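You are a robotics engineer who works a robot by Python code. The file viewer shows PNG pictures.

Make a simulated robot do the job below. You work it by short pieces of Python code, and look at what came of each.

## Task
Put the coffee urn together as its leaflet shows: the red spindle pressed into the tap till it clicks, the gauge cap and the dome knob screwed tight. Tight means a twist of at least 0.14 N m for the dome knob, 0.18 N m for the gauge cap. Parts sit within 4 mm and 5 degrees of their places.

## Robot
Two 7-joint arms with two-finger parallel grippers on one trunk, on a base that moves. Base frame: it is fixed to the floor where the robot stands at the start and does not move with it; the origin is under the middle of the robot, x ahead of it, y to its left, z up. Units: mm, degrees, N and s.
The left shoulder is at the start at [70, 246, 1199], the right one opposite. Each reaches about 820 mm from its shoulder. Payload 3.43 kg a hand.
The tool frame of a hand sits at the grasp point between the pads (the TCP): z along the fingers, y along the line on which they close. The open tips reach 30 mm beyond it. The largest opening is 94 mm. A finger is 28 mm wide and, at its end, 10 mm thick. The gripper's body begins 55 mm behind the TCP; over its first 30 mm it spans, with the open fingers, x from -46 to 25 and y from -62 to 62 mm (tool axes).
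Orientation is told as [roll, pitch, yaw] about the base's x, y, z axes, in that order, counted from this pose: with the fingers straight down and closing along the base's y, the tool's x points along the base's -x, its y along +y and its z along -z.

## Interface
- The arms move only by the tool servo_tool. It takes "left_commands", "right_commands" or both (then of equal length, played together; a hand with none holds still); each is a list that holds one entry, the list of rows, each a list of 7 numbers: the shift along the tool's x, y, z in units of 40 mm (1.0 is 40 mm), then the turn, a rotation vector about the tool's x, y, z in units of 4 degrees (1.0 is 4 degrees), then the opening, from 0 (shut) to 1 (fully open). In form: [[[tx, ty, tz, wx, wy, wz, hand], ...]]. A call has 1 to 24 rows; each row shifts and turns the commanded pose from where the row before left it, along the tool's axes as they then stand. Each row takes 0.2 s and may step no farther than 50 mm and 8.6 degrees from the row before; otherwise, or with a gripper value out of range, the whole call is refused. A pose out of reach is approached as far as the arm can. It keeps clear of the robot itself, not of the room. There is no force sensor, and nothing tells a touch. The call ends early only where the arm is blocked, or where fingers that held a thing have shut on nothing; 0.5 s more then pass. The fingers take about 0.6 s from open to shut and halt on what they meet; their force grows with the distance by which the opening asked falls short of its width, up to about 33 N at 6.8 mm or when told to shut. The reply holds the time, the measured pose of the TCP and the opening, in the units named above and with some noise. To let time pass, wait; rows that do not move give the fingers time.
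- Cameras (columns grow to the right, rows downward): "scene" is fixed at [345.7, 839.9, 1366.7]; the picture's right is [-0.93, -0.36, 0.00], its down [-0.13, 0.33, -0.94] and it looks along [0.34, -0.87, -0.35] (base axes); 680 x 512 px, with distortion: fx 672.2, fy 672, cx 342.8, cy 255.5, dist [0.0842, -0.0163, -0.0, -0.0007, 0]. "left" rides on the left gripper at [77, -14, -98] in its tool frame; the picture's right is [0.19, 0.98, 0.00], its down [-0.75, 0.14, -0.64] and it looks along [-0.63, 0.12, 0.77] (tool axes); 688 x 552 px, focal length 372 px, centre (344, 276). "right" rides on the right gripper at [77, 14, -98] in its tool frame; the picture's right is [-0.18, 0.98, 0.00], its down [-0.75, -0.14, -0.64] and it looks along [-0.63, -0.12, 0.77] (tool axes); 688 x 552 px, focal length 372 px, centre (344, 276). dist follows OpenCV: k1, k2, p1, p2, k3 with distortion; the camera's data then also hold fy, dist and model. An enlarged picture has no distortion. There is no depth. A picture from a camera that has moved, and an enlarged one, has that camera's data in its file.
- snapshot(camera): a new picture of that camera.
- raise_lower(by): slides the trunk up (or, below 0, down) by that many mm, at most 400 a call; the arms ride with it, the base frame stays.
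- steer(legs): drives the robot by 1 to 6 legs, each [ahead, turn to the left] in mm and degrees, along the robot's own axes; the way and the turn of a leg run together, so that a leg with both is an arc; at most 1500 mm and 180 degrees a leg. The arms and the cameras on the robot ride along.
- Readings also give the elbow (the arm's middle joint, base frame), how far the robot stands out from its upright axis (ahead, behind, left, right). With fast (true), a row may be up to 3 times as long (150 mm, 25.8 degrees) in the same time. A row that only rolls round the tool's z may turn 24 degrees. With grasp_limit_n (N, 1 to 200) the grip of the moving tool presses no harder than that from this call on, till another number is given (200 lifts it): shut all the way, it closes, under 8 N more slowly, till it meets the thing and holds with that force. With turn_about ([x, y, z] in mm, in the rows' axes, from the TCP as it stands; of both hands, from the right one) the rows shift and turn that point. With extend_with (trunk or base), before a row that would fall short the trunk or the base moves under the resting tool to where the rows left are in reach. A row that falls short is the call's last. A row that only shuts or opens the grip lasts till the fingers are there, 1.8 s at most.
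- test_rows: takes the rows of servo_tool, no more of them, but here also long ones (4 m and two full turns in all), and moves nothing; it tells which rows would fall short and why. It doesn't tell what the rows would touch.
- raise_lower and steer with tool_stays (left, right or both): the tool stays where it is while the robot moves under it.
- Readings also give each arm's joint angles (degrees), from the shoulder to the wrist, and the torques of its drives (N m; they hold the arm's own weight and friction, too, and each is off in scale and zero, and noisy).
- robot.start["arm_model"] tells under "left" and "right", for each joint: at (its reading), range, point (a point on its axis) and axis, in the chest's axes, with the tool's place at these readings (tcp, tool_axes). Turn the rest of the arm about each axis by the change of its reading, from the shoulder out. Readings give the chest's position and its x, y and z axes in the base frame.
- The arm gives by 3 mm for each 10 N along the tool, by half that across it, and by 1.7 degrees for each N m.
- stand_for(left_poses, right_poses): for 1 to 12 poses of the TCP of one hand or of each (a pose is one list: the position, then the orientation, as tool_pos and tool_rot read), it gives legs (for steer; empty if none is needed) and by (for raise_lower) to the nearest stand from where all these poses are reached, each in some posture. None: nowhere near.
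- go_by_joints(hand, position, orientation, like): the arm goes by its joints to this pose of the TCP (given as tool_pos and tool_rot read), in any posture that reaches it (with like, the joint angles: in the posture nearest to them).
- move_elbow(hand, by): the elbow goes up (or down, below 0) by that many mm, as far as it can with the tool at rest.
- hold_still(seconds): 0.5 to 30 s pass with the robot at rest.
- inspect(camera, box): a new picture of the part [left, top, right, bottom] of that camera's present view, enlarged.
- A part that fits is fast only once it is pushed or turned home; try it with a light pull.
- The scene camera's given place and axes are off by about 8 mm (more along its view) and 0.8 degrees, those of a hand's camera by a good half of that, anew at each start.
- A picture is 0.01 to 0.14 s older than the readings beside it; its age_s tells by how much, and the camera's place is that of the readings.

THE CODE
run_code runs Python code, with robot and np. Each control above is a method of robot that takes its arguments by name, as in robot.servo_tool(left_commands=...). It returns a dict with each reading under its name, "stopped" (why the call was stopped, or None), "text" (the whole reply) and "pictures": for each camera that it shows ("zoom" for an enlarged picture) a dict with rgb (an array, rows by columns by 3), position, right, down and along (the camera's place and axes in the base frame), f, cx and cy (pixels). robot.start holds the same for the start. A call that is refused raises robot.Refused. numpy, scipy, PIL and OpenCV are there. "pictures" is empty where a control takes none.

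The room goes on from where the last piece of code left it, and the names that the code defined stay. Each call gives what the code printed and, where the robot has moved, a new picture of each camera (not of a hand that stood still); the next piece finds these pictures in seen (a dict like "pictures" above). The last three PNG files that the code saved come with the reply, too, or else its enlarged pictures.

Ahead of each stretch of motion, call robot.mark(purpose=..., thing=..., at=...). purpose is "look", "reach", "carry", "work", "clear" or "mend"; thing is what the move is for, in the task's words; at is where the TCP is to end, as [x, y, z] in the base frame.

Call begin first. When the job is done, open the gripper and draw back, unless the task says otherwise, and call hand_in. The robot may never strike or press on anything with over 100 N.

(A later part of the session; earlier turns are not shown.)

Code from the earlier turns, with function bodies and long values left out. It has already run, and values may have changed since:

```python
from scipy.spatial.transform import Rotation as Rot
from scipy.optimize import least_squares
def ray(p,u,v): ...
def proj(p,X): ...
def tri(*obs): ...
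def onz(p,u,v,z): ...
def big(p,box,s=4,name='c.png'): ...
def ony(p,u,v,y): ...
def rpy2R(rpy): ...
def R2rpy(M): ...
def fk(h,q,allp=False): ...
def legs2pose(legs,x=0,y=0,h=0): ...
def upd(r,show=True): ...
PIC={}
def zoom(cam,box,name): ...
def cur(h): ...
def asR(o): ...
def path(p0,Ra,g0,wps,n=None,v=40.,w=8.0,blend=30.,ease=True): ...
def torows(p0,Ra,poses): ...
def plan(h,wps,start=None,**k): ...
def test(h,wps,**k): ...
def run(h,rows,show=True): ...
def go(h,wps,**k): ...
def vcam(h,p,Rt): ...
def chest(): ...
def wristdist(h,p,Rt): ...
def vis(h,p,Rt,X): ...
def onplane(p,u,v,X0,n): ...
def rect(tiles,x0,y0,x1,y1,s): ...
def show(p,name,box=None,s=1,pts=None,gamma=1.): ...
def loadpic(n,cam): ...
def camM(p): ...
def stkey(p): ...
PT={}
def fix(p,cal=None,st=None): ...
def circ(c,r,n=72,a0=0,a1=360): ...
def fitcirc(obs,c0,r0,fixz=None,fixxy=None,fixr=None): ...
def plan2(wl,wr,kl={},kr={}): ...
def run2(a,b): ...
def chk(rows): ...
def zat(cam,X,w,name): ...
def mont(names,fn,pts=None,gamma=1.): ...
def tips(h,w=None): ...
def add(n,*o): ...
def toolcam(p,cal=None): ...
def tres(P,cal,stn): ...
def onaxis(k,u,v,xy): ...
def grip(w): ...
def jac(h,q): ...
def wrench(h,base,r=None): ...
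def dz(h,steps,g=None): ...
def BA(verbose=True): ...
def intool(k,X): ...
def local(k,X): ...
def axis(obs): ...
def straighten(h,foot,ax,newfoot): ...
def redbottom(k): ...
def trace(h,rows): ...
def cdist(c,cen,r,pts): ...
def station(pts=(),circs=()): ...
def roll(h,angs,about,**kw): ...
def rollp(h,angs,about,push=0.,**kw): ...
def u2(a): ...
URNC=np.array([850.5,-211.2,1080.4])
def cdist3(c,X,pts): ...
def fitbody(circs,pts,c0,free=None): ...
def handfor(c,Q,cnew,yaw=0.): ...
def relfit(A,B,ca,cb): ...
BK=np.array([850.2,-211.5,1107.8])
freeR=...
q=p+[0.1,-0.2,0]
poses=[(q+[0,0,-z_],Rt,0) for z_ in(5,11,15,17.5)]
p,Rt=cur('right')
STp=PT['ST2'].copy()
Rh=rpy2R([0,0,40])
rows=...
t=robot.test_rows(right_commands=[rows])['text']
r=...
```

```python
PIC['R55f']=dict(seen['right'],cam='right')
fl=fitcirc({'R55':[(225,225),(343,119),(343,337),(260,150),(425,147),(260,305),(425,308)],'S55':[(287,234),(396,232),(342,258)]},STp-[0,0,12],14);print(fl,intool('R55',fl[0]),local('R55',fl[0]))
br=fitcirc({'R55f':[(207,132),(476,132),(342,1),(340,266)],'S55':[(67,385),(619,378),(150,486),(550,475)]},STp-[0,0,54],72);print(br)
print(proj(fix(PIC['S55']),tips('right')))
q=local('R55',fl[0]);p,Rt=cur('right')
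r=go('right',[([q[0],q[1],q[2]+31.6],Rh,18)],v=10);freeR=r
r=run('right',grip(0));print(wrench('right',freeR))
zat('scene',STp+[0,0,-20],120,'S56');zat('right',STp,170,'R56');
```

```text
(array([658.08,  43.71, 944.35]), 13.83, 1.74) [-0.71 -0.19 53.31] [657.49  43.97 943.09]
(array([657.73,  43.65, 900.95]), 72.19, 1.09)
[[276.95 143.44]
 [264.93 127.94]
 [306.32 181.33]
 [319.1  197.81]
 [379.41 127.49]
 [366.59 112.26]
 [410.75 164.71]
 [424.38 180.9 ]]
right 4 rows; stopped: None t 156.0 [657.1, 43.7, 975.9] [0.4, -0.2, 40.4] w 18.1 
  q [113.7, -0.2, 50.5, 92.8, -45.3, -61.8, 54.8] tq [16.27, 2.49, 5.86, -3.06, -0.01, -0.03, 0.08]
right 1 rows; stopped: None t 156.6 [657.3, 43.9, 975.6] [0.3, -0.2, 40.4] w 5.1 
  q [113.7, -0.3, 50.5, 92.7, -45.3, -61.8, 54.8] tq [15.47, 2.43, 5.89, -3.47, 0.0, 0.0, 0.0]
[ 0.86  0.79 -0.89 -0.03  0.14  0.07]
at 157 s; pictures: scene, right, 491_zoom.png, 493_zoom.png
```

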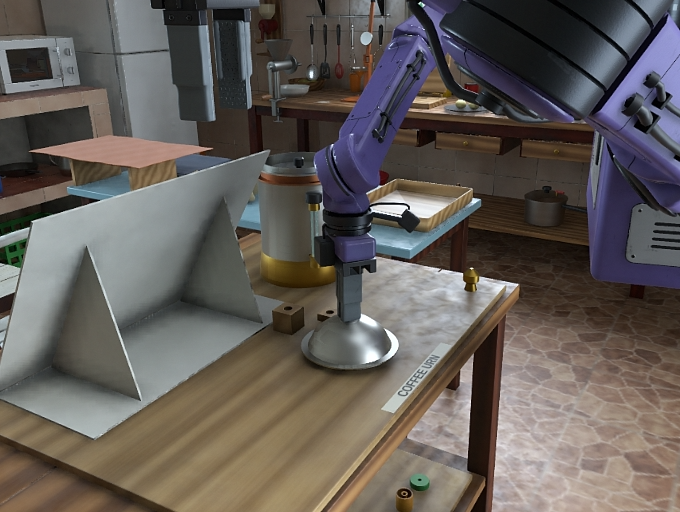

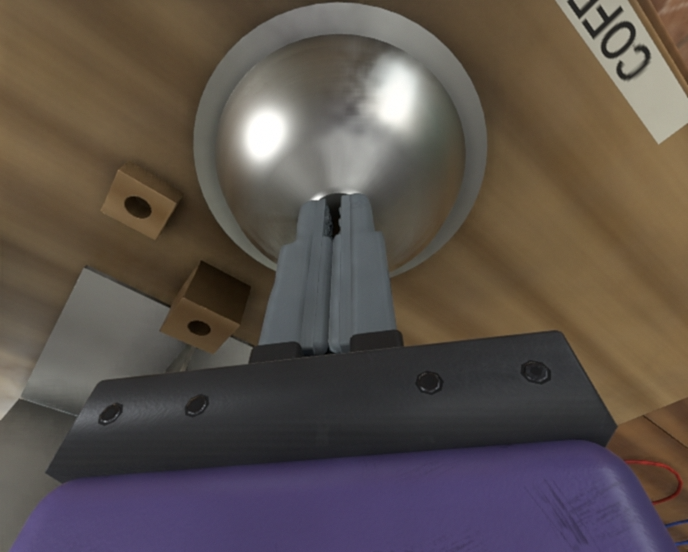

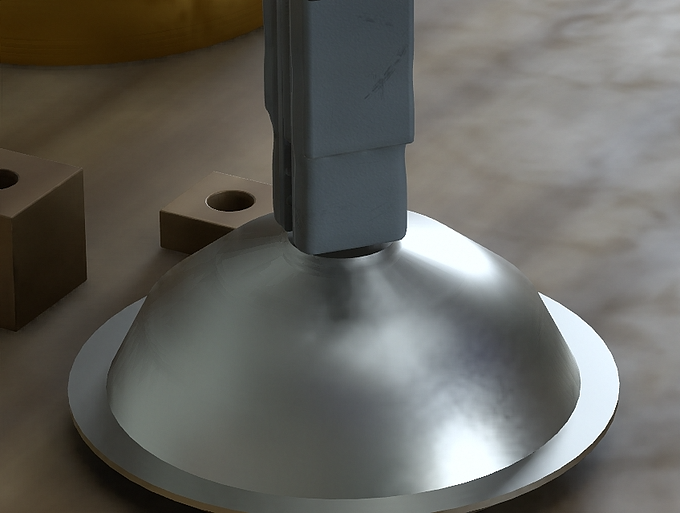

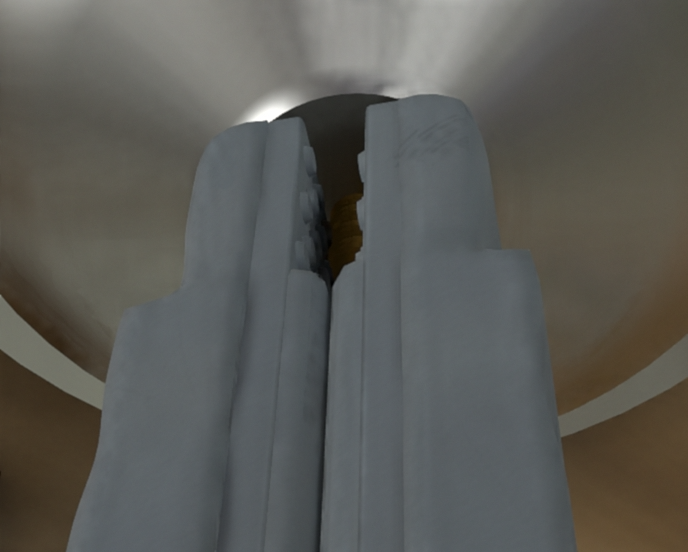

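```python
PIC['R56f']=dict(seen['right'],cam='right')
robot.mark(purpose='carry',thing='dome lid',at=[850,-212,1184])
r=run('right',dz('right',[-3,-8,-9,-4]));print(wrench('right',freeR))
zat('scene',STp+[0,0,-20],140,'S57');
```

```text
right 4 rows; stopped: None t 157.8 [658.1, 44.6, 1000.7] [0.4, -0.1, 40.4] w 5.1 
  q [116.6, 0.7, 51.8, 93.8, -42.3, -63.9, 54.5] tq [16.85, 3.68, 6.45, -3.89, 0.06, -0.15, 0.05]
[ 0.61 -0.81  3.43  0.04  0.17  0.01]
at 158 s; pictures: scene, right, 496_zoom.png
```

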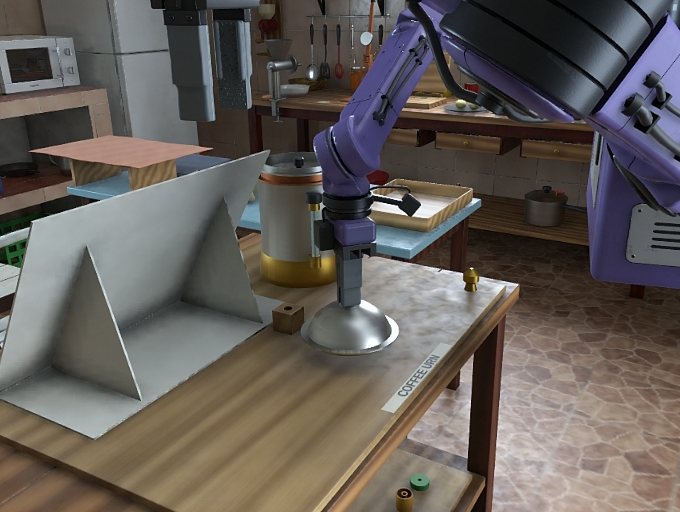

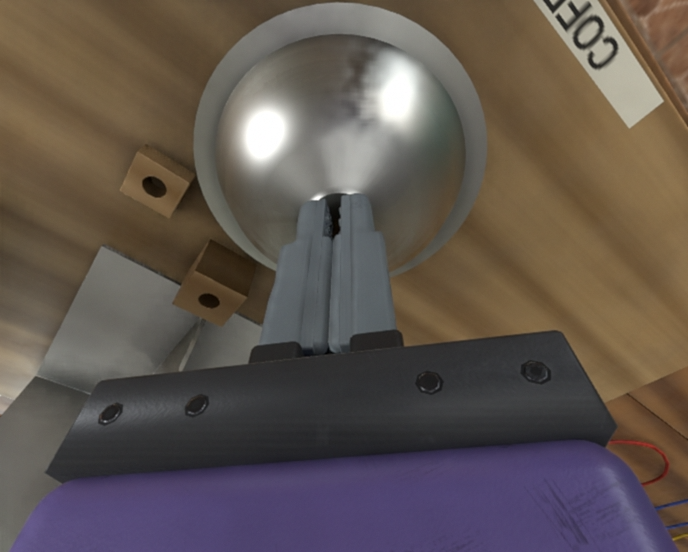

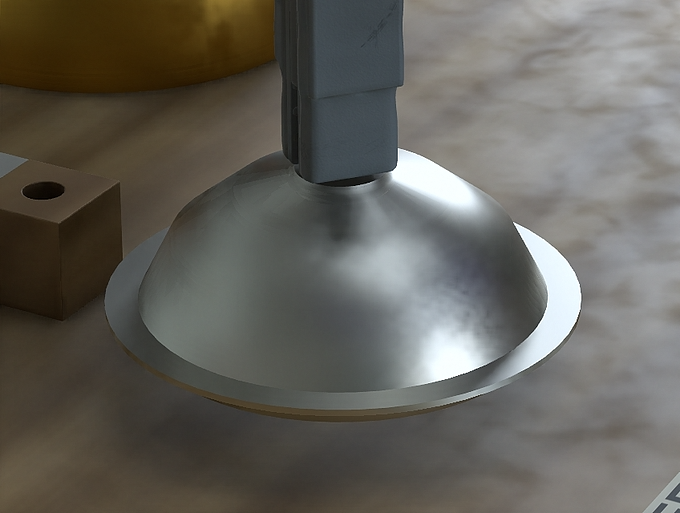

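```python
Rh=rpy2R([0.2,0,25])
rows=plan('right',[([658,35,1165],[0.3,0,38],None,30),([712,-160,1218],[0.2,0,30],None,30),([849.8,-212,1220],Rh,None,26),([849.8,-212,1204],Rh,None,10)],blend=45)
tr=trace('right',rows);print(chk(rows),np.linalg.norm(tr[:,:2]-PT['pc2'][:2],axis=1).min(),tr[-6:])
r=run('right',rows);freeR=r
zat('scene',URNC+[0,0,45],114,'S58');zoom('right',[160,0,520,289],'R58');
```

```text
(22, np.float64(28.5), np.float64(1.1)) 124.2165363268202 [[ 791.61 -190.04 1219.16]
 [ 816.77 -199.54 1219.42]
 [ 838.84 -207.86 1217.92]
 [ 849.04 -211.71 1214.  ]
 [ 849.8  -212.   1207.8 ]
 [ 849.8  -212.   1204.  ]]
right 22 rows; stopped: None t 162.7 [848.6, -210.9, 1202.2] [0.2, 0.1, 24.9] w 5.1 
  q [125.6, 26.1, 50.1, 64.3, -19.4, -104.1, 36.9] tq [19.34, -1.57, 6.27, -4.87, 0.08, -0.14, 0.04]
at 163 s; pictures: scene, right, 499_zoom.png, 500_zoom.png
```

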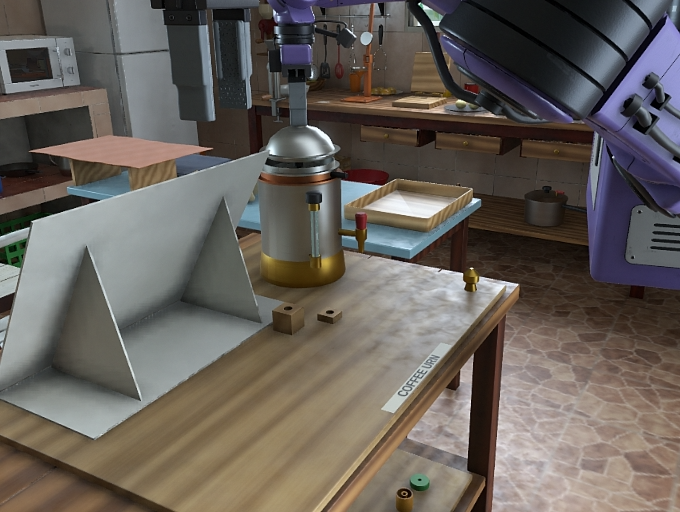

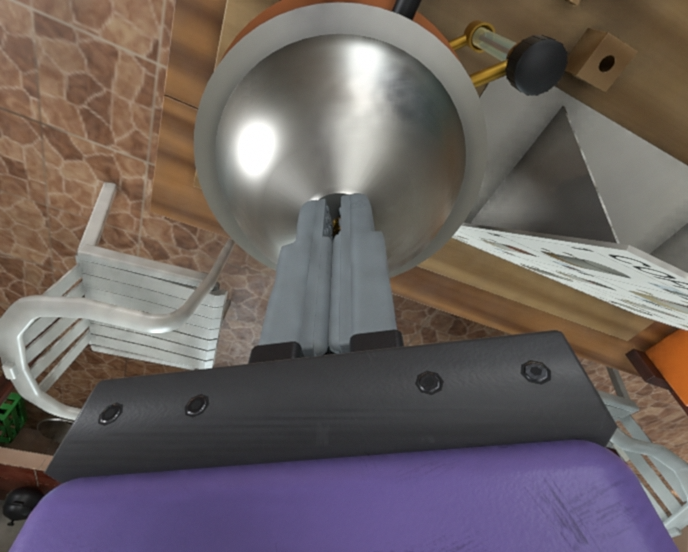

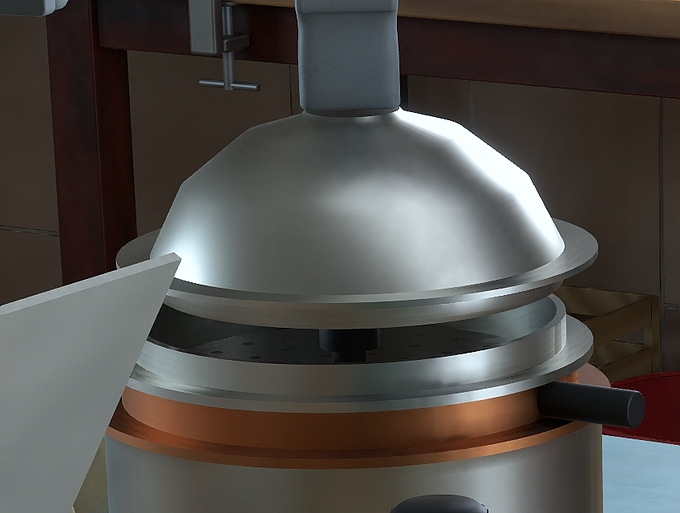

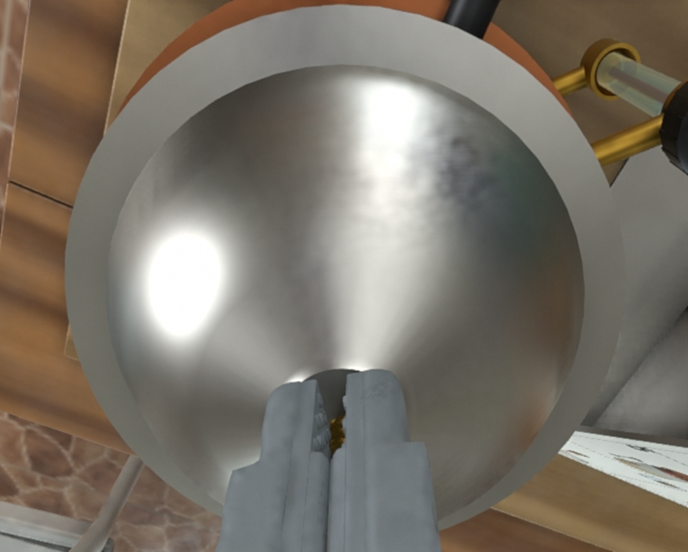

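```python
b1=fitcirc({'R51':[(40,265),(657,275),(150,45),(560,48)]},BK-[0,0,9],74,fixz=BK[2]-9.1);p1=fitcirc({'R51':[(47,190),(110,45),(600,56),(660,228)]},BK-[0,0,23],79,fixz=BK[2]-22.5);print(b1,p1)
bc,lc=relfit([('S58',65.5,0,[(566,313),(345,367),(205,360),(485,351)]),('S58',73.9,-9.1,[(593,340)]),('R58',78.9,-22.5,[(160,55),(225,4),(520,48),(560,93)])],
 [('S58',72.2,0,[(116,261),(598,247),(350,303),(500,289)]),('R58',72.2,0,[(65,270),(624,265),(340,4),(132,455),(560,450)]),('R58',62.5,0,[(107,280),(584,285),(340,65)])],BK,BK+[0,0,20]);print(bc-lc)
```

```text
(array([ 852.22, -211.09, 1098.7 ]), 73.46, 2.3) (array([ 850.45, -211.  , 1085.3 ]), 77.16, 0.38)
[ 850.74 -212.6  1107.37  847.34 -213.2  1127.7    -0.53   -0.42   -0.7 ] [-0.  0. -1.  1.  1.  0. -1.  1. -1.  1. -0. -0. -0.  0.  0. -3. -3.  0.  3.  1.  1. -0. -0. -0.]
[  3.4    0.61 -20.32]
at 163 s; pictures: none, as the robot has not moved
```

```python
p,Rt=cur('right');q=p+[3.1,0.8,0]
poses=[(q+[0,0,-z_],Rt,0) for z_ in(2.5,6,10,14,17,19)]
r=run('right',torows(p,Rt,poses));print(poses[-1][0],wrench('right',freeR))
zat('scene',URNC+[0,0,45],114,'S59');zoom('right',[160,0,520,289],'R59');
```

```text
right 6 rows; stopped: None t 164.2 [852.7, -212.2, 1185.2] [0.1, 0.1, 24.9] w 5.1 
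  q [124.0, 26.0, 49.5, 64.5, -21.0, -101.4, 35.6] tq [20.25, -1.07, 5.89, -4.44, 0.0, -0.01, 0.1]
[ 851.7 -210.1 1183.2] [-0.25 -0.1  -0.52  0.01 -0.14 -0.07]
at 164 s; pictures: scene, right, 503_zoom.png, 504_zoom.png
```

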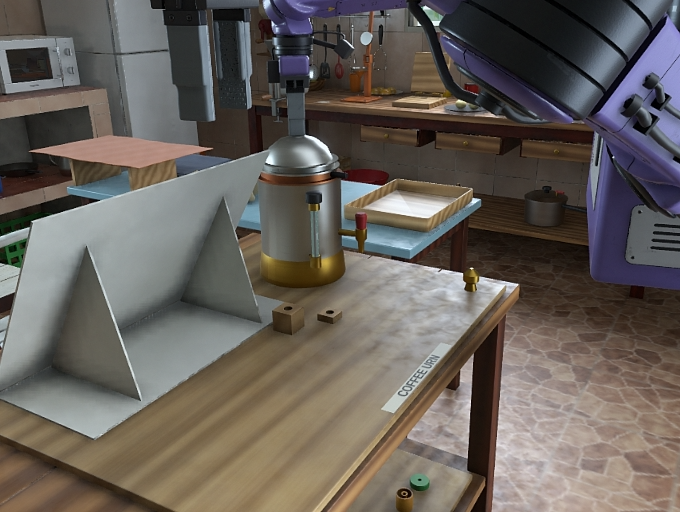

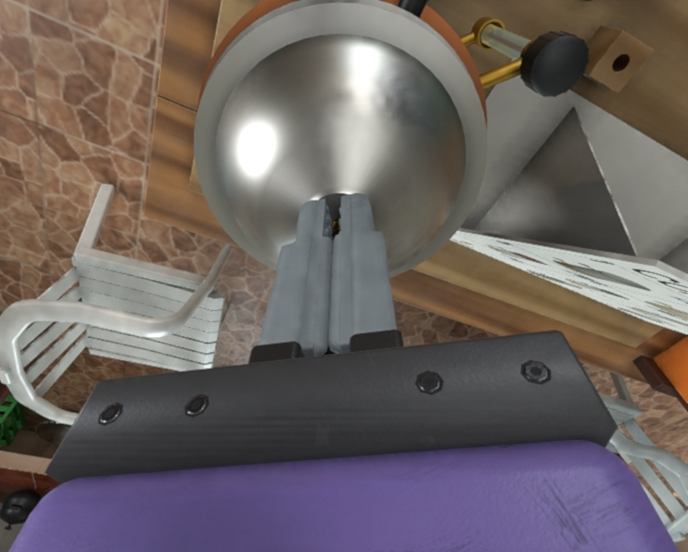

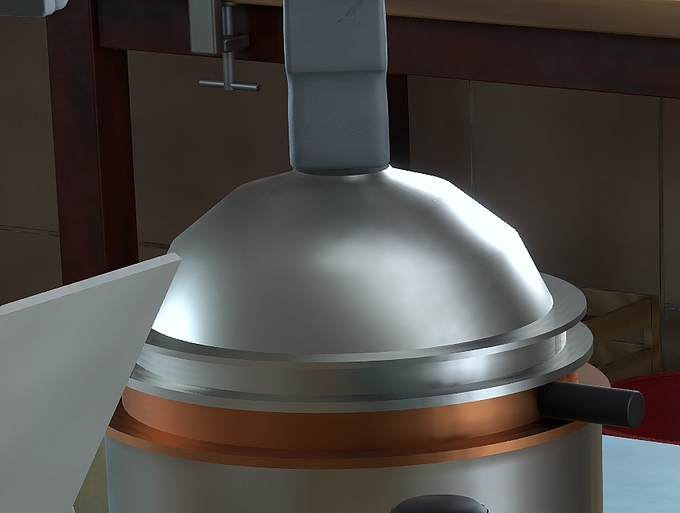

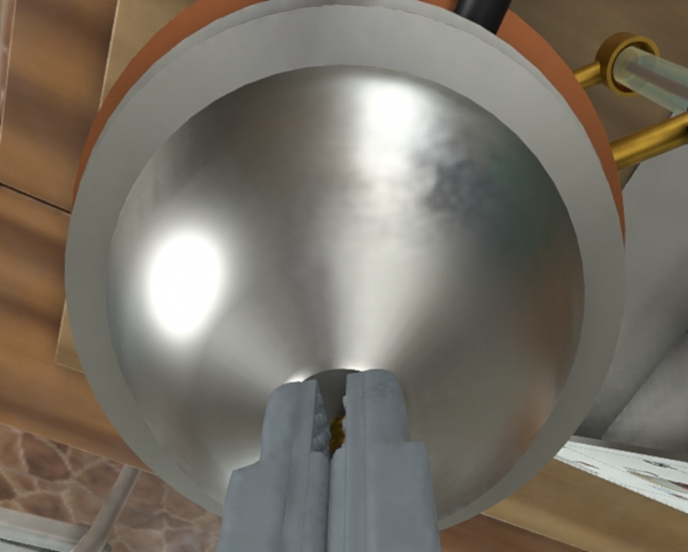

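```python
r=run('right',dz('right',[2.8]));print(wrench('right',freeR))
robot.mark(purpose='clear',thing='dome lid',at=r['right_tool_pos'])
r=run('right',grip(20));zat('scene',URNC+[0,0,45],114,'S60');zoom('right',[160,0,520,289],'R60')
p,Rt=cur('right');KTp=PT['KT'].copy()
robot.mark(purpose='reach',thing='dome knob',at=[KTp[0],KTp[1],935])
rows=plan('right',[(p+[0,0,32],Rt,26,16),([640,-235,1190],[0,0,80],42),([KTp[0]+4,KTp[1],1060],[0,0,118],44),([KTp[0],KTp[1],975],[0,0,122],44,25)],blend=22);t=robot.test_rows(right_commands=[rows+[[0,0,1,0,0,0,44/94]]])['text'];print(chk(rows),t)
if 'every row is in reach' in t:
    r=run('right',rows)
    zat('scene',KTp,100,'S61');zat('right',KTp-[0,0,10],190,'R61');zat('scene',URNC+[0,0,45],114,'S61u')
```

```text
right 1 rows; stopped: None t 164.7 [852.4, -212.1, 1185.1] [0.1, 0.0, 24.9] w 5.1 
  q [124.0, 26.1, 49.4, 64.6, -21.2, -101.1, 35.5] tq [15.93, -1.01, 4.19, -2.58, 0.22, -0.22, 0.04]
[-2.28 -0.28 -7.57  0.06 -0.11 -0.01]
right 1 rows; stopped: None t 165.4 [853.1, -212.0, 1182.2] [0.0, -0.2, 25.0] w 19.6 
  q [124.0, 26.2, 49.3, 64.9, -21.4, -100.8, 35.5] tq [17.12, -0.94, 4.71, -3.28, 0.03, 0.1, 0.13]
(19, np.float64(33.5), np.float64(7.7)) right hand would fall short: row 14, 15, 16 (row 14: joint 4 at its end (1 is at the shoulder); short by 12.0 mm and 3.0 degrees; another posture of the arm reaches the last pose; with extend_with the robot looks for a place from which the rows are in reach)
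at 165 s; pictures: scene, right, 508_zoom.png, 509_zoom.png
```

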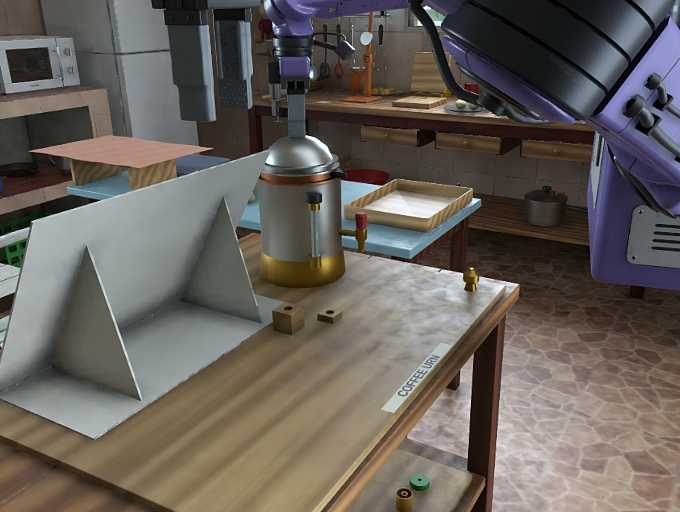

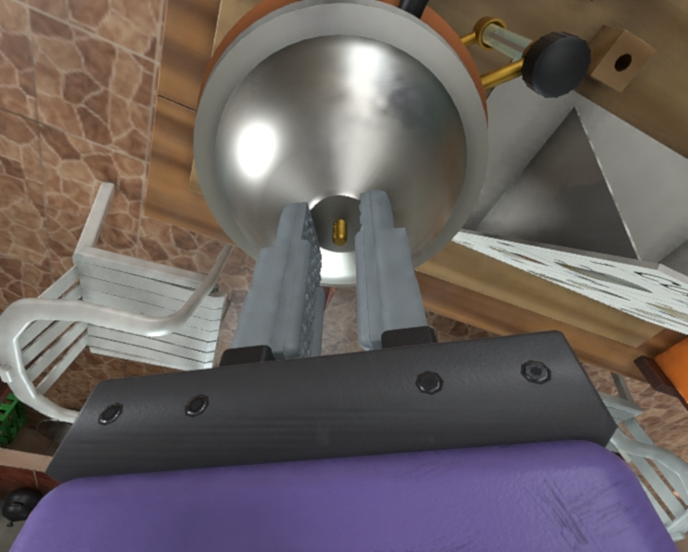

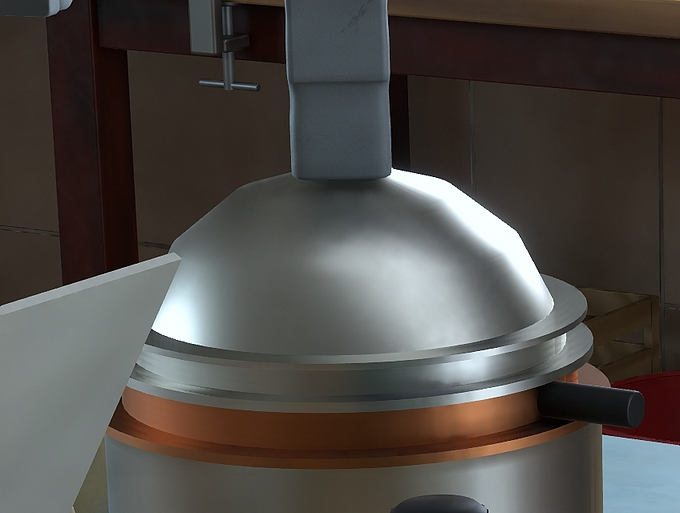

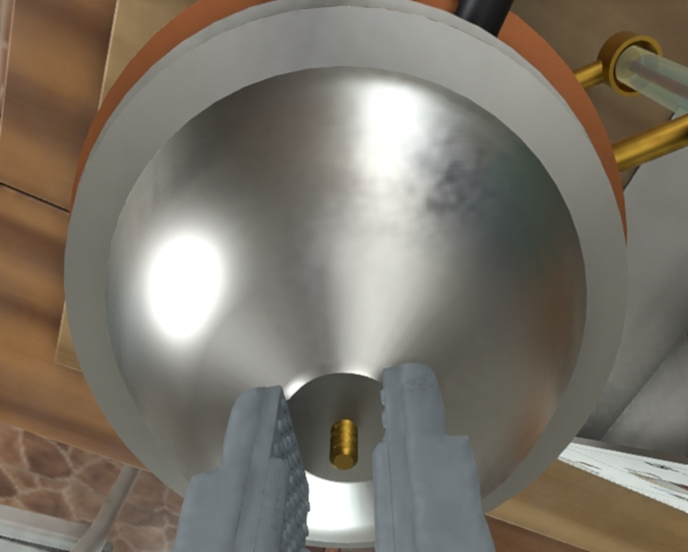

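```python
zat('right',[851,-212,1160],130,'R60st')
rows=plan('right',[(p+[0,0,32],[0,0,28],26,16),([660,-235,1185],[0,0,105],44),([572,KTp[1],1020],[0,0,160],48),([552,KTp[1],962],[0,0,170],48,30),([KTp[0],KTp[1],935],[0,0,170],44,18)],blend=22,w=8.3);t=robot.test_rows(right_commands=[rows[:24]])['text'];print(chk(rows),t)
if len(rows)>24:
    rows=plan('right',[(p+[0,0,32],[0,0,32],26,16),([660,-235,1185],[0,0,95],44),([572,KTp[1],1020],[0,0,145],48),([552,KTp[1],962],[0,0,160],48,30),([KTp[0],KTp[1],935],[0,0,162],44,18)],blend=22,w=8.3);t=robot.test_rows(right_commands=[rows[:24]])['text'];print(chk(rows),t)
if 'every row is in reach' in t and len(rows)<=24:
    r=run('right',rows)
    zat('scene',KTp,100,'S61');zat('right',KTp-[0,0,10],190,'R61');zat('scene',URNC+[0,0,45],114,'S61u')
```

```text
(24, np.float64(27.8), np.float64(7.9)) every row is in reach
right 24 rows; stopped: None t 170.5 [532.6, -232.7, 936.7] [0.2, 0.1, 169.9] w 43.6 
  q [97.8, 73.5, 51.9, 142.4, -90.0, -83.2, -69.6] tq [7.69, -0.26, 5.07, 3.08, -0.09, 0.02, 0.11]
at 171 s; pictures: scene, right, 516_zoom.png, 518_zoom.png, 519_zoom.png
```

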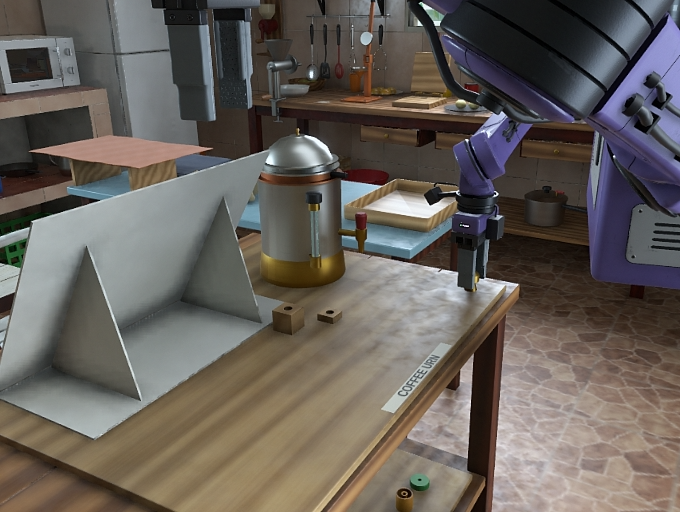

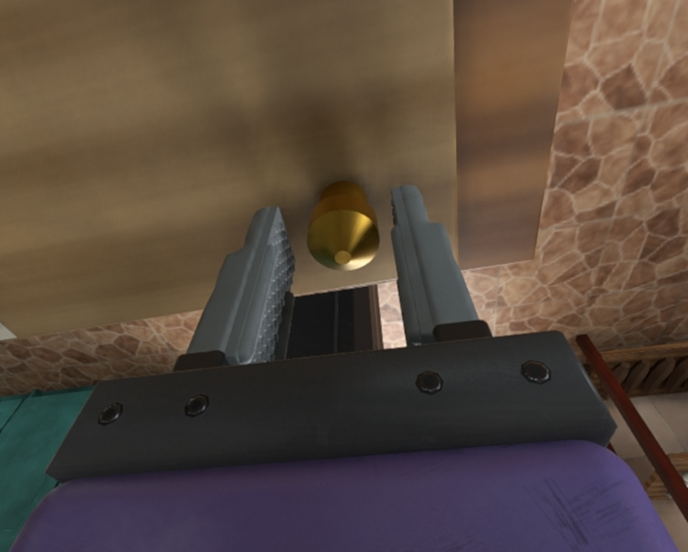

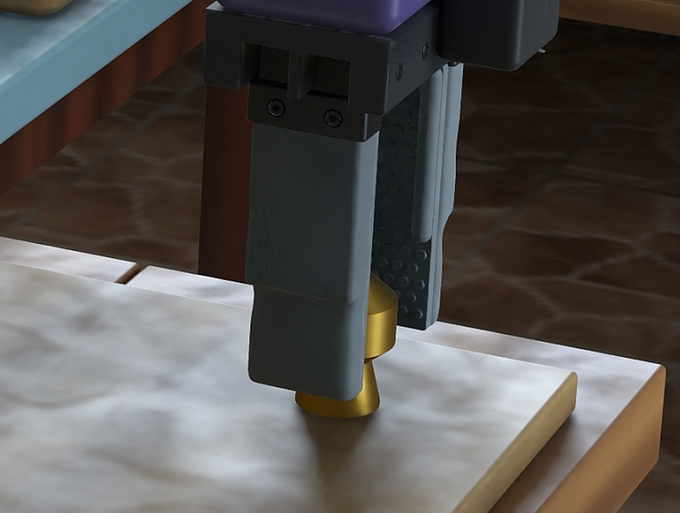

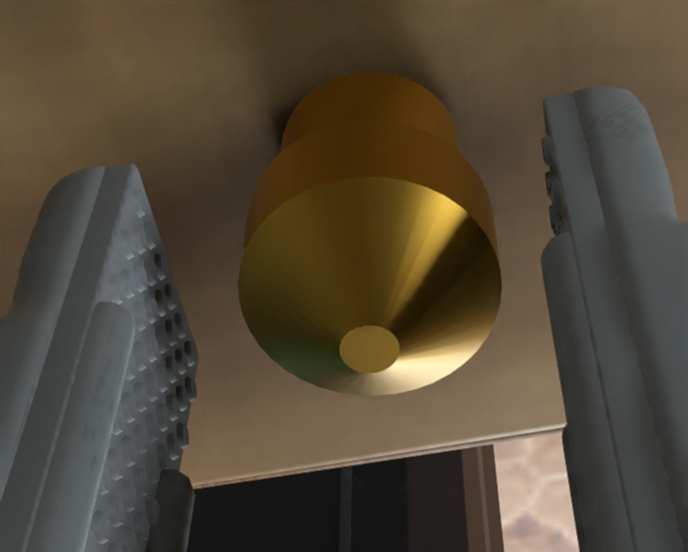

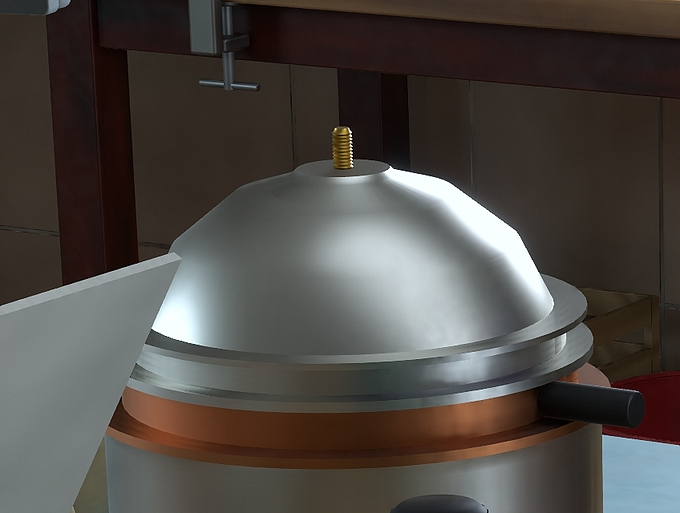

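```python
def toolfit(k,circs,c0,tilt=False):
    cam=toolcam(PIC[k])
    def f(x):
        Q=Rot.from_rotvec(np.radians([x[3],x[4],0])).as_matrix();r=[]
        for rad,z,ps in circs: r+=cdist3(cam,circ([0,0,z],rad,720)@Q.T+x[:3],ps)
        return np.r_[r,x[3:]/(3 if tilt else .2)]
    s=least_squares(f,np.r_[c0,0,0].astype(float));print(s.x,np.round(s.fun,1));return s.x
x=toolfit('R61',[(14,0,[(239,283),(501,287),(368,177),(370,395)]),(3,-10,[(340,349),(399,349),(369,325),(369,373)]),(11,30,[(370,71),(310,93),(430,91)])],[0,0,16])
sh=fitcirc({'R61':[(239,283),(501,287),(368,177),(370,395)]},KTp-[0,0,10],14,fixz=920.6);print(sh,intool('R61',sh[0]))
print(proj(fix(PIC['S61']),tips('right')),proj(fix(PIC['S61']),[KTp-[0,0,40.5]]))
```

```text
[ 0.66  1.72 17.38  0.03  0.11] [-0.5 -0.7 -0.2  0.2 -0.4 -0.1  0.1  0.3  0.4  0.3  0.1  0.1  0.5]
(array([ 529.94, -235.36,  920.6 ]), 14.0, 0.12) [ 0.36  1.65 17.81]
[[360.86 388.12]
 [346.48 402.06]
 [421.33 329.47]
 [434.71 316.49]
 [258.77 366.38]
 [243.87 380.01]
 [321.45 309.  ]
 [335.33 296.3 ]] [[336.42 401.99]]
at 171 s; pictures: none, as the robot has not moved
```

```python
r=run('right',[[.6/40,1.6/40,1.5/40,0,0,0,36/94]]+grip(0));zat('right',KTp-[0,0,10],190,'R62')
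STU=tri((fix(PIC['S61u']),342,128.5),(fix(PIC['R60']),343.5,461.5));print(STU);STU=STU[0]
p,Rt=cur('right')
robot.mark(purpose='carry',thing='dome knob',at=[STU[0],STU[1],STU[2]+46])
rows=plan('right',[(p+[10,0,26],[0,0,170],None,16),([585,-232,1030],[0,0,180],None,36),([690,-225,1238],[0,0,205],None,40),([STU[0],STU[1],1244],[0,0,228],None,32),([STU[0],STU[1],STU[2]+46+15],[0,0,228],None,12)],blend=35)
t=robot.test_rows(right_commands=[rows])['text'];print(chk(rows),t)
if 'every row is in reach' in t and 24<r['right_gripper_width']<29:
    r=run('right',rows);freeR=r
    zat('scene',STU+[0,0,15],70,'S63');zat('right',STU+[0,0,15],150,'R63');zoom('right',[160,0,520,289],'R63f')
```

```text
right 2 rows; stopped: None t 171.2 [532.2, -233.8, 936.3] [0.2, 0.1, 169.9] w 26.4 
  q [97.7, 73.7, 51.7, 142.3, -90.2, -83.1, -69.9] tq [7.16, -0.09, 4.01, 2.45, 0.1, -0.27, 0.03]
(array([ 850.67, -212.38, 1163.9 ]), [0.1, 0.1])
(18, np.float64(39.2), np.float64(4.5)) every row is in reach
right 18 rows; stopped: None t 175.4 [851.4, -215.3, 1220.2] [-0.1, -0.2, -132.0] w 26.4 
  q [109.9, 31.1, 82.6, 60.8, -31.9, -126.2, -149.7] tq [19.9, -0.38, 6.88, -1.24, -0.02, -0.05, 0.12]
at 175 s; pictures: scene, right, 526_zoom.png, 528_zoom.png, 529_zoom.png
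```

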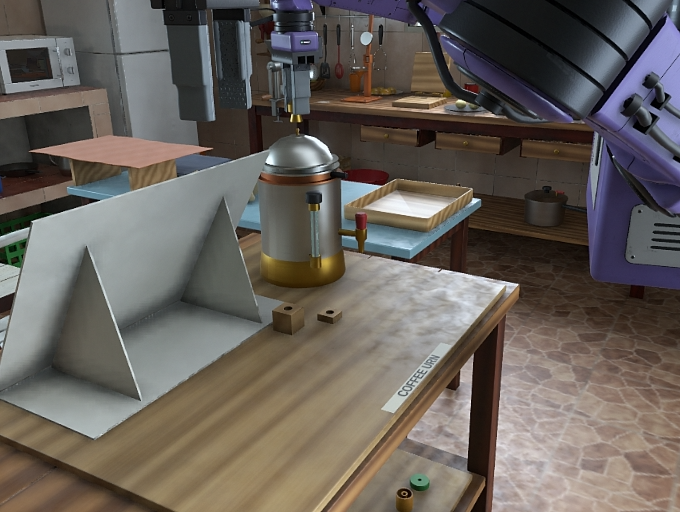

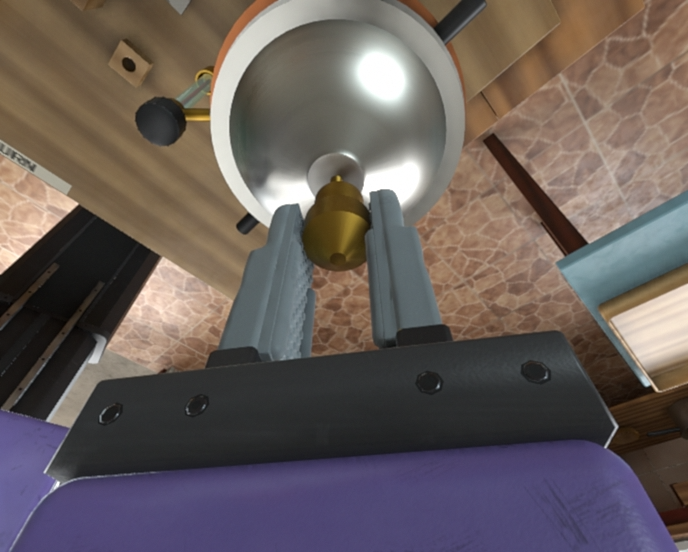

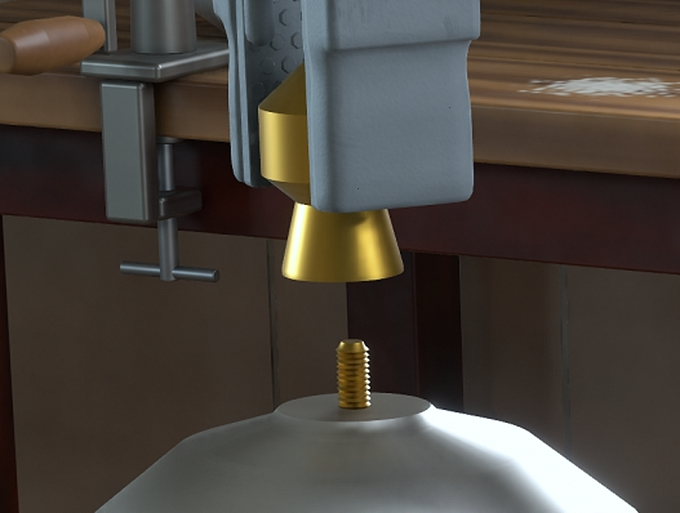

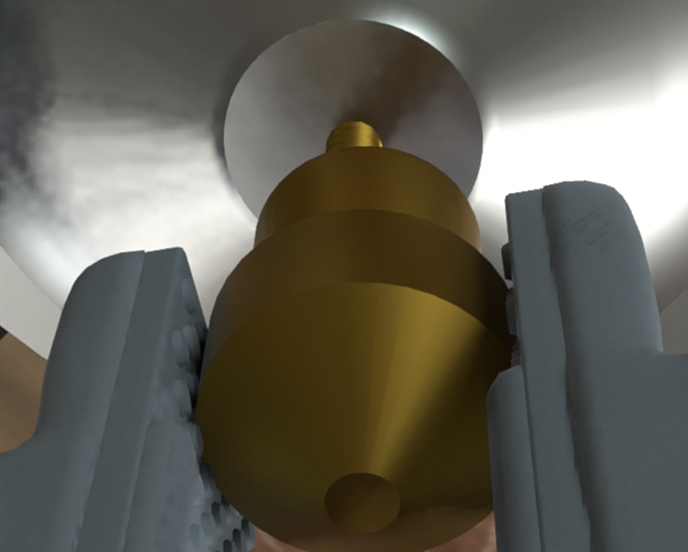

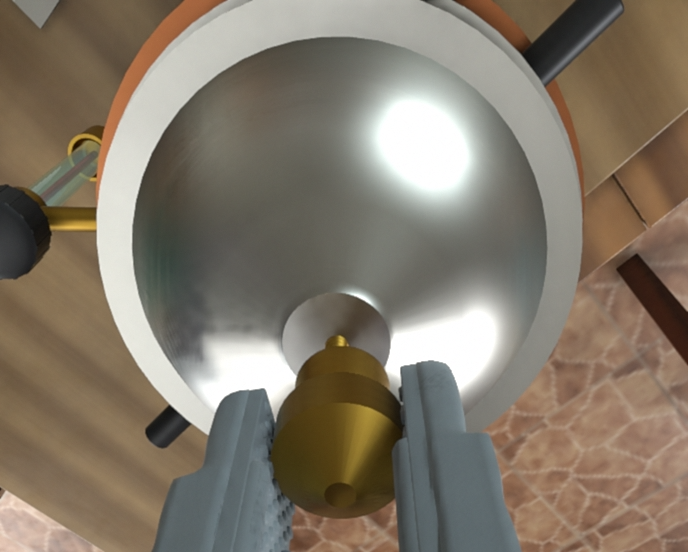

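```python
fc,kc=relfit([('S63',13.9,0,[(275,409),(432,405),(354,421),(315,395)]),('S63',3,11,[(335,348),(369,347)]),('R63',13.9,0,[(224,148),(482,148),(352,19),(255,62),(450,62)])],
 [('S63',11,0,[(282,274),(403,270),(343,282)]),('S63',14,30,[(258,107)]),('R63',11,0,[(368,146),(285,180),(450,182),(256,240),(480,245)]),('R63',14,30,[(195,425),(365,282),(250,320),(470,314)]),('R63',3,40,[(324,503),(401,503),(362,472),(362,533)])],STU-[0,0,12],STU+[0,0,13]);print(fc-kc)
x=toolfit('R63',[(11,30,[(368,146),(285,180),(450,182),(256,240),(480,245)]),(14,0,[(195,425),(365,282),(250,320),(470,314)]),(3,-10,[(324,503),(401,503),(362,472),(362,533)])],[0,0,16],True)
x=toolfit('R63',[(11,30,[(368,146),(285,180),(450,182),(256,240),(480,245)]),(14,0,[(195,425),(365,282),(250,320),(470,314)]),(3,-10,[(324,503),(401,503),(362,472),(362,533)])],[0,0,16])
```

```text
[ 850.73 -212.17 1152.09  852.5  -213.51 1176.41   -0.3     0.51    0.34] [-2. -2.  1. -0. -0. -2. -1. -0. -1.  1. -0. -0.  0.  0. -0. -1.  0.  4. -0.  3. -1. -0.  2. -0.  0. -1. -0. -0. -0.  0.  0.]
[ -1.77   1.34 -24.32]
[ 1.45  0.01 15.9   0.33  0.08] [ 1.9 -0.7 -1.3 -1.5 -0.9  0.9  0.6 -1.2  0.5  0.6  0.4  0.1  0.3  0.1  0. ]
[ 1.45 -0.   15.91  0.25  0.07] [ 1.9 -0.4 -1.5 -1.2 -1.2  0.9  0.6 -1.3  0.6  0.3  0.7  0.   0.3  1.3  0.3]
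at 175 s; pictures: none, as the robot has not moved
```

```python
p,Rt=cur('right');q=p+[-1.9,1.4,0]
poses=[(q+[0,0,-z_],Rt,0) for z_ in(3,7,10,12.5,14.5,16)]
r=run('right',torows(p,Rt,poses));print(poses[-1][0],wrench('right',freeR))
zat('scene',STU+[0,0,15],70,'S64');zat('right',STU+[0,0,5],150,'R64');
```

```text
right 6 rows; stopped: None t 177.1 [848.4, -212.1, 1205.3] [-0.1, -0.2, -132.0] w 26.4 
  q [108.6, 32.3, 82.4, 63.5, -34.0, -123.4, -150.0] tq [19.47, -0.4, 7.41, -1.14, -0.06, 0.04, 0.04]
[ 849.5 -213.9 1204.2] [ 1.06  0.57  0.22  0.01 -0.03  0.08]
at 177 s; pictures: scene, right, 532_zoom.png, 534_zoom.png
```

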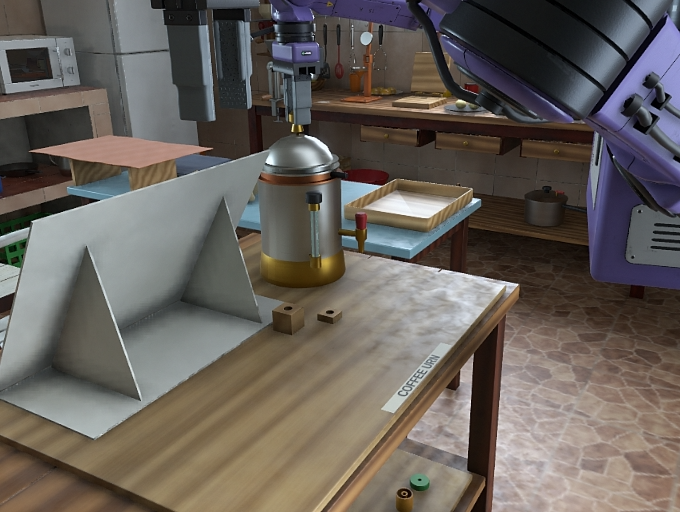

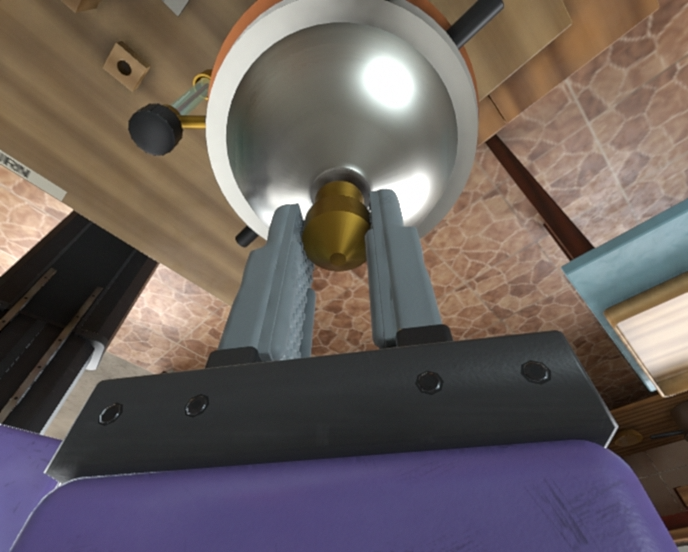

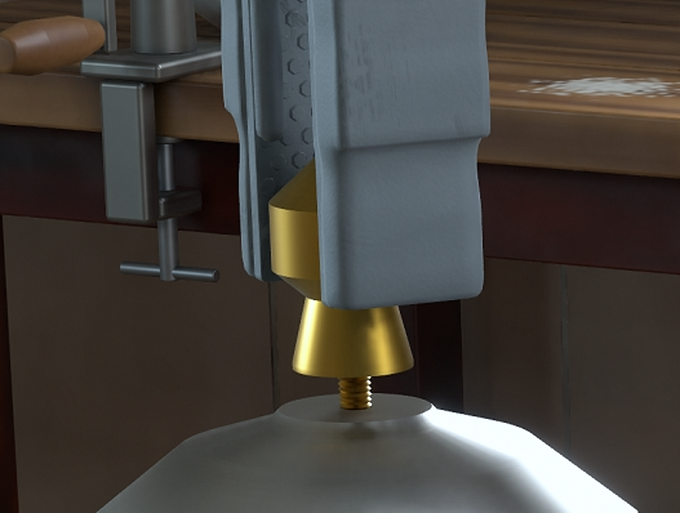

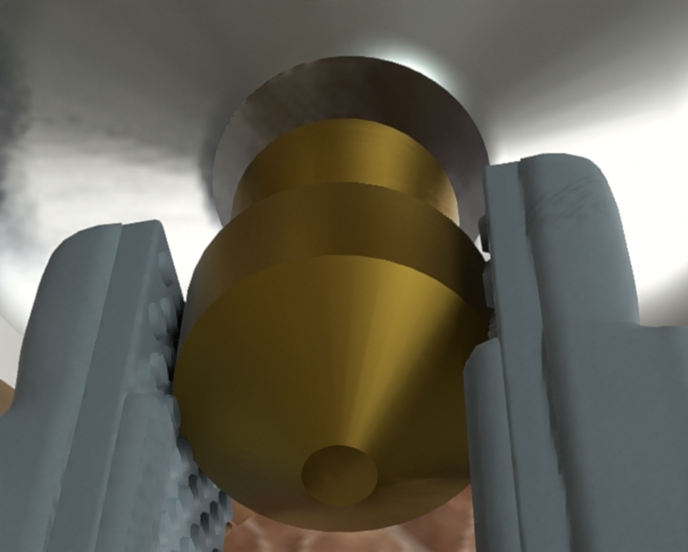

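```python
r=run('right',[[0,.4/40,2.5/40,0,0,0,0],[0,0,2.5/40,0,0,0,0]]);print(wrench('right',freeR))
zat('scene',STU+[0,0,15],70,'S65');zat('right',STU+[0,0,5],150,'R65');zat('scene',URNC+[0,0,45],114,'S65u');
```

```text
right 2 rows; stopped: None t 177.8 [849.8, -212.8, 1202.1] [0.0, -0.2, -132.0] w 26.4 
  q [108.3, 32.5, 82.4, 63.7, -34.6, -122.9, -150.3] tq [17.95, -0.44, 6.7, -1.04, 0.23, 0.32, 0.05]
[ 1.3   1.21 -2.65  0.19  0.04  0.06]
at 178 s; pictures: scene, 537_zoom.png, 539_zoom.png, 540_zoom.png
```

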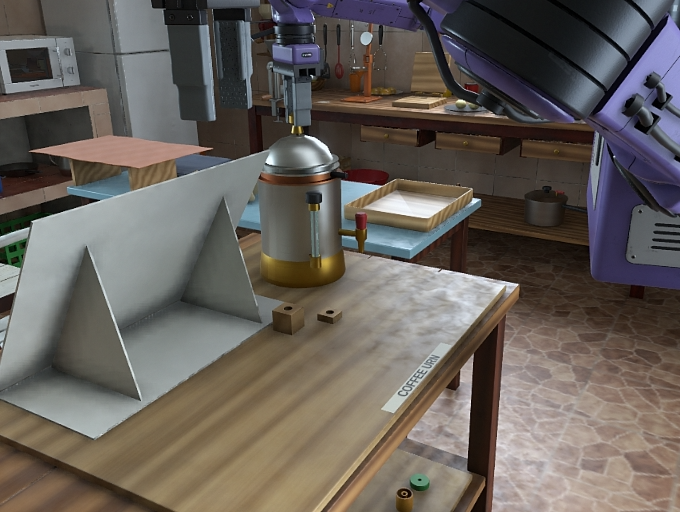

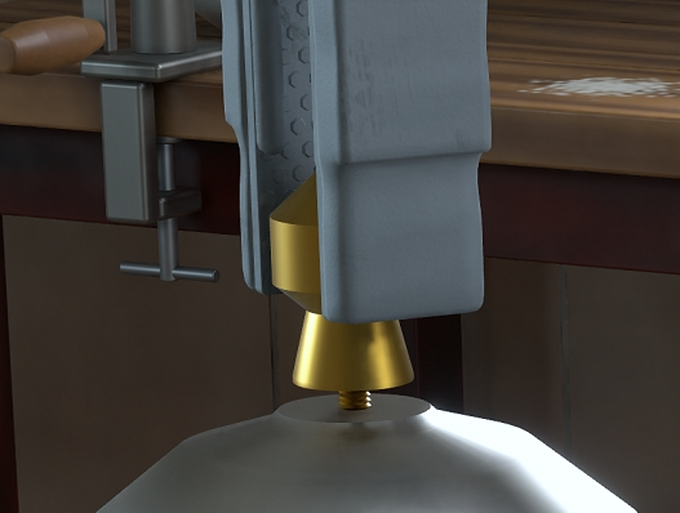

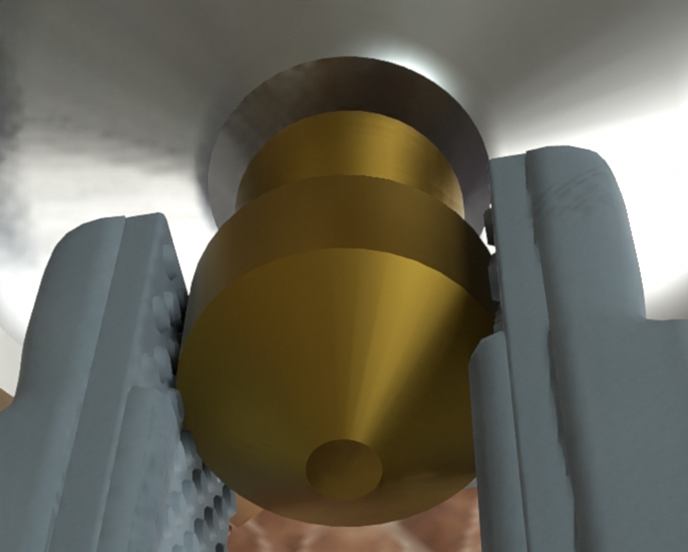

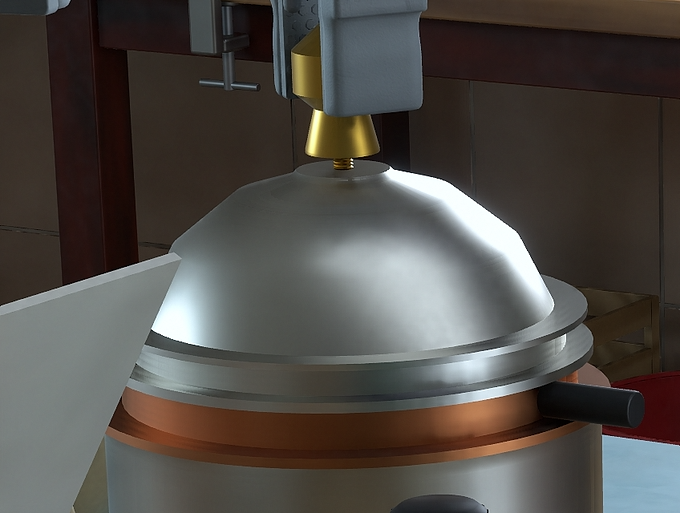

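```python
AB=[1.0,0.,0]
robot.mark(purpose='work',thing='dome knob',at=[850,-212.5,1197])
r=rollp('right',[8,18]+[23]*13+[14,6],AB,1.5);print(wrench('right',freeR))
zat('scene',STU+[0,0,15],70,'S66');zat('right',STU+[0,0,5],150,'R66');zat('scene',URNC+[0,0,45],114,'S66u');
```

```text
right 17 rows; stopped: None t 181.7 [847.8, -213.6, 1201.9] [-0.2, 0.1, -117.0] w 26.4 
  q [138.0, 1.6, 5.0, 63.7, 21.5, -88.8, 150.8] tq [16.77, 0.02, -0.04, -6.06, -0.04, 0.14, 0.13]
[10.01 -9.81  2.75  1.16  0.81 -0.1 ]
at 182 s; pictures: scene, right, 543_zoom.png, 545_zoom.png, 546_zoom.png
```

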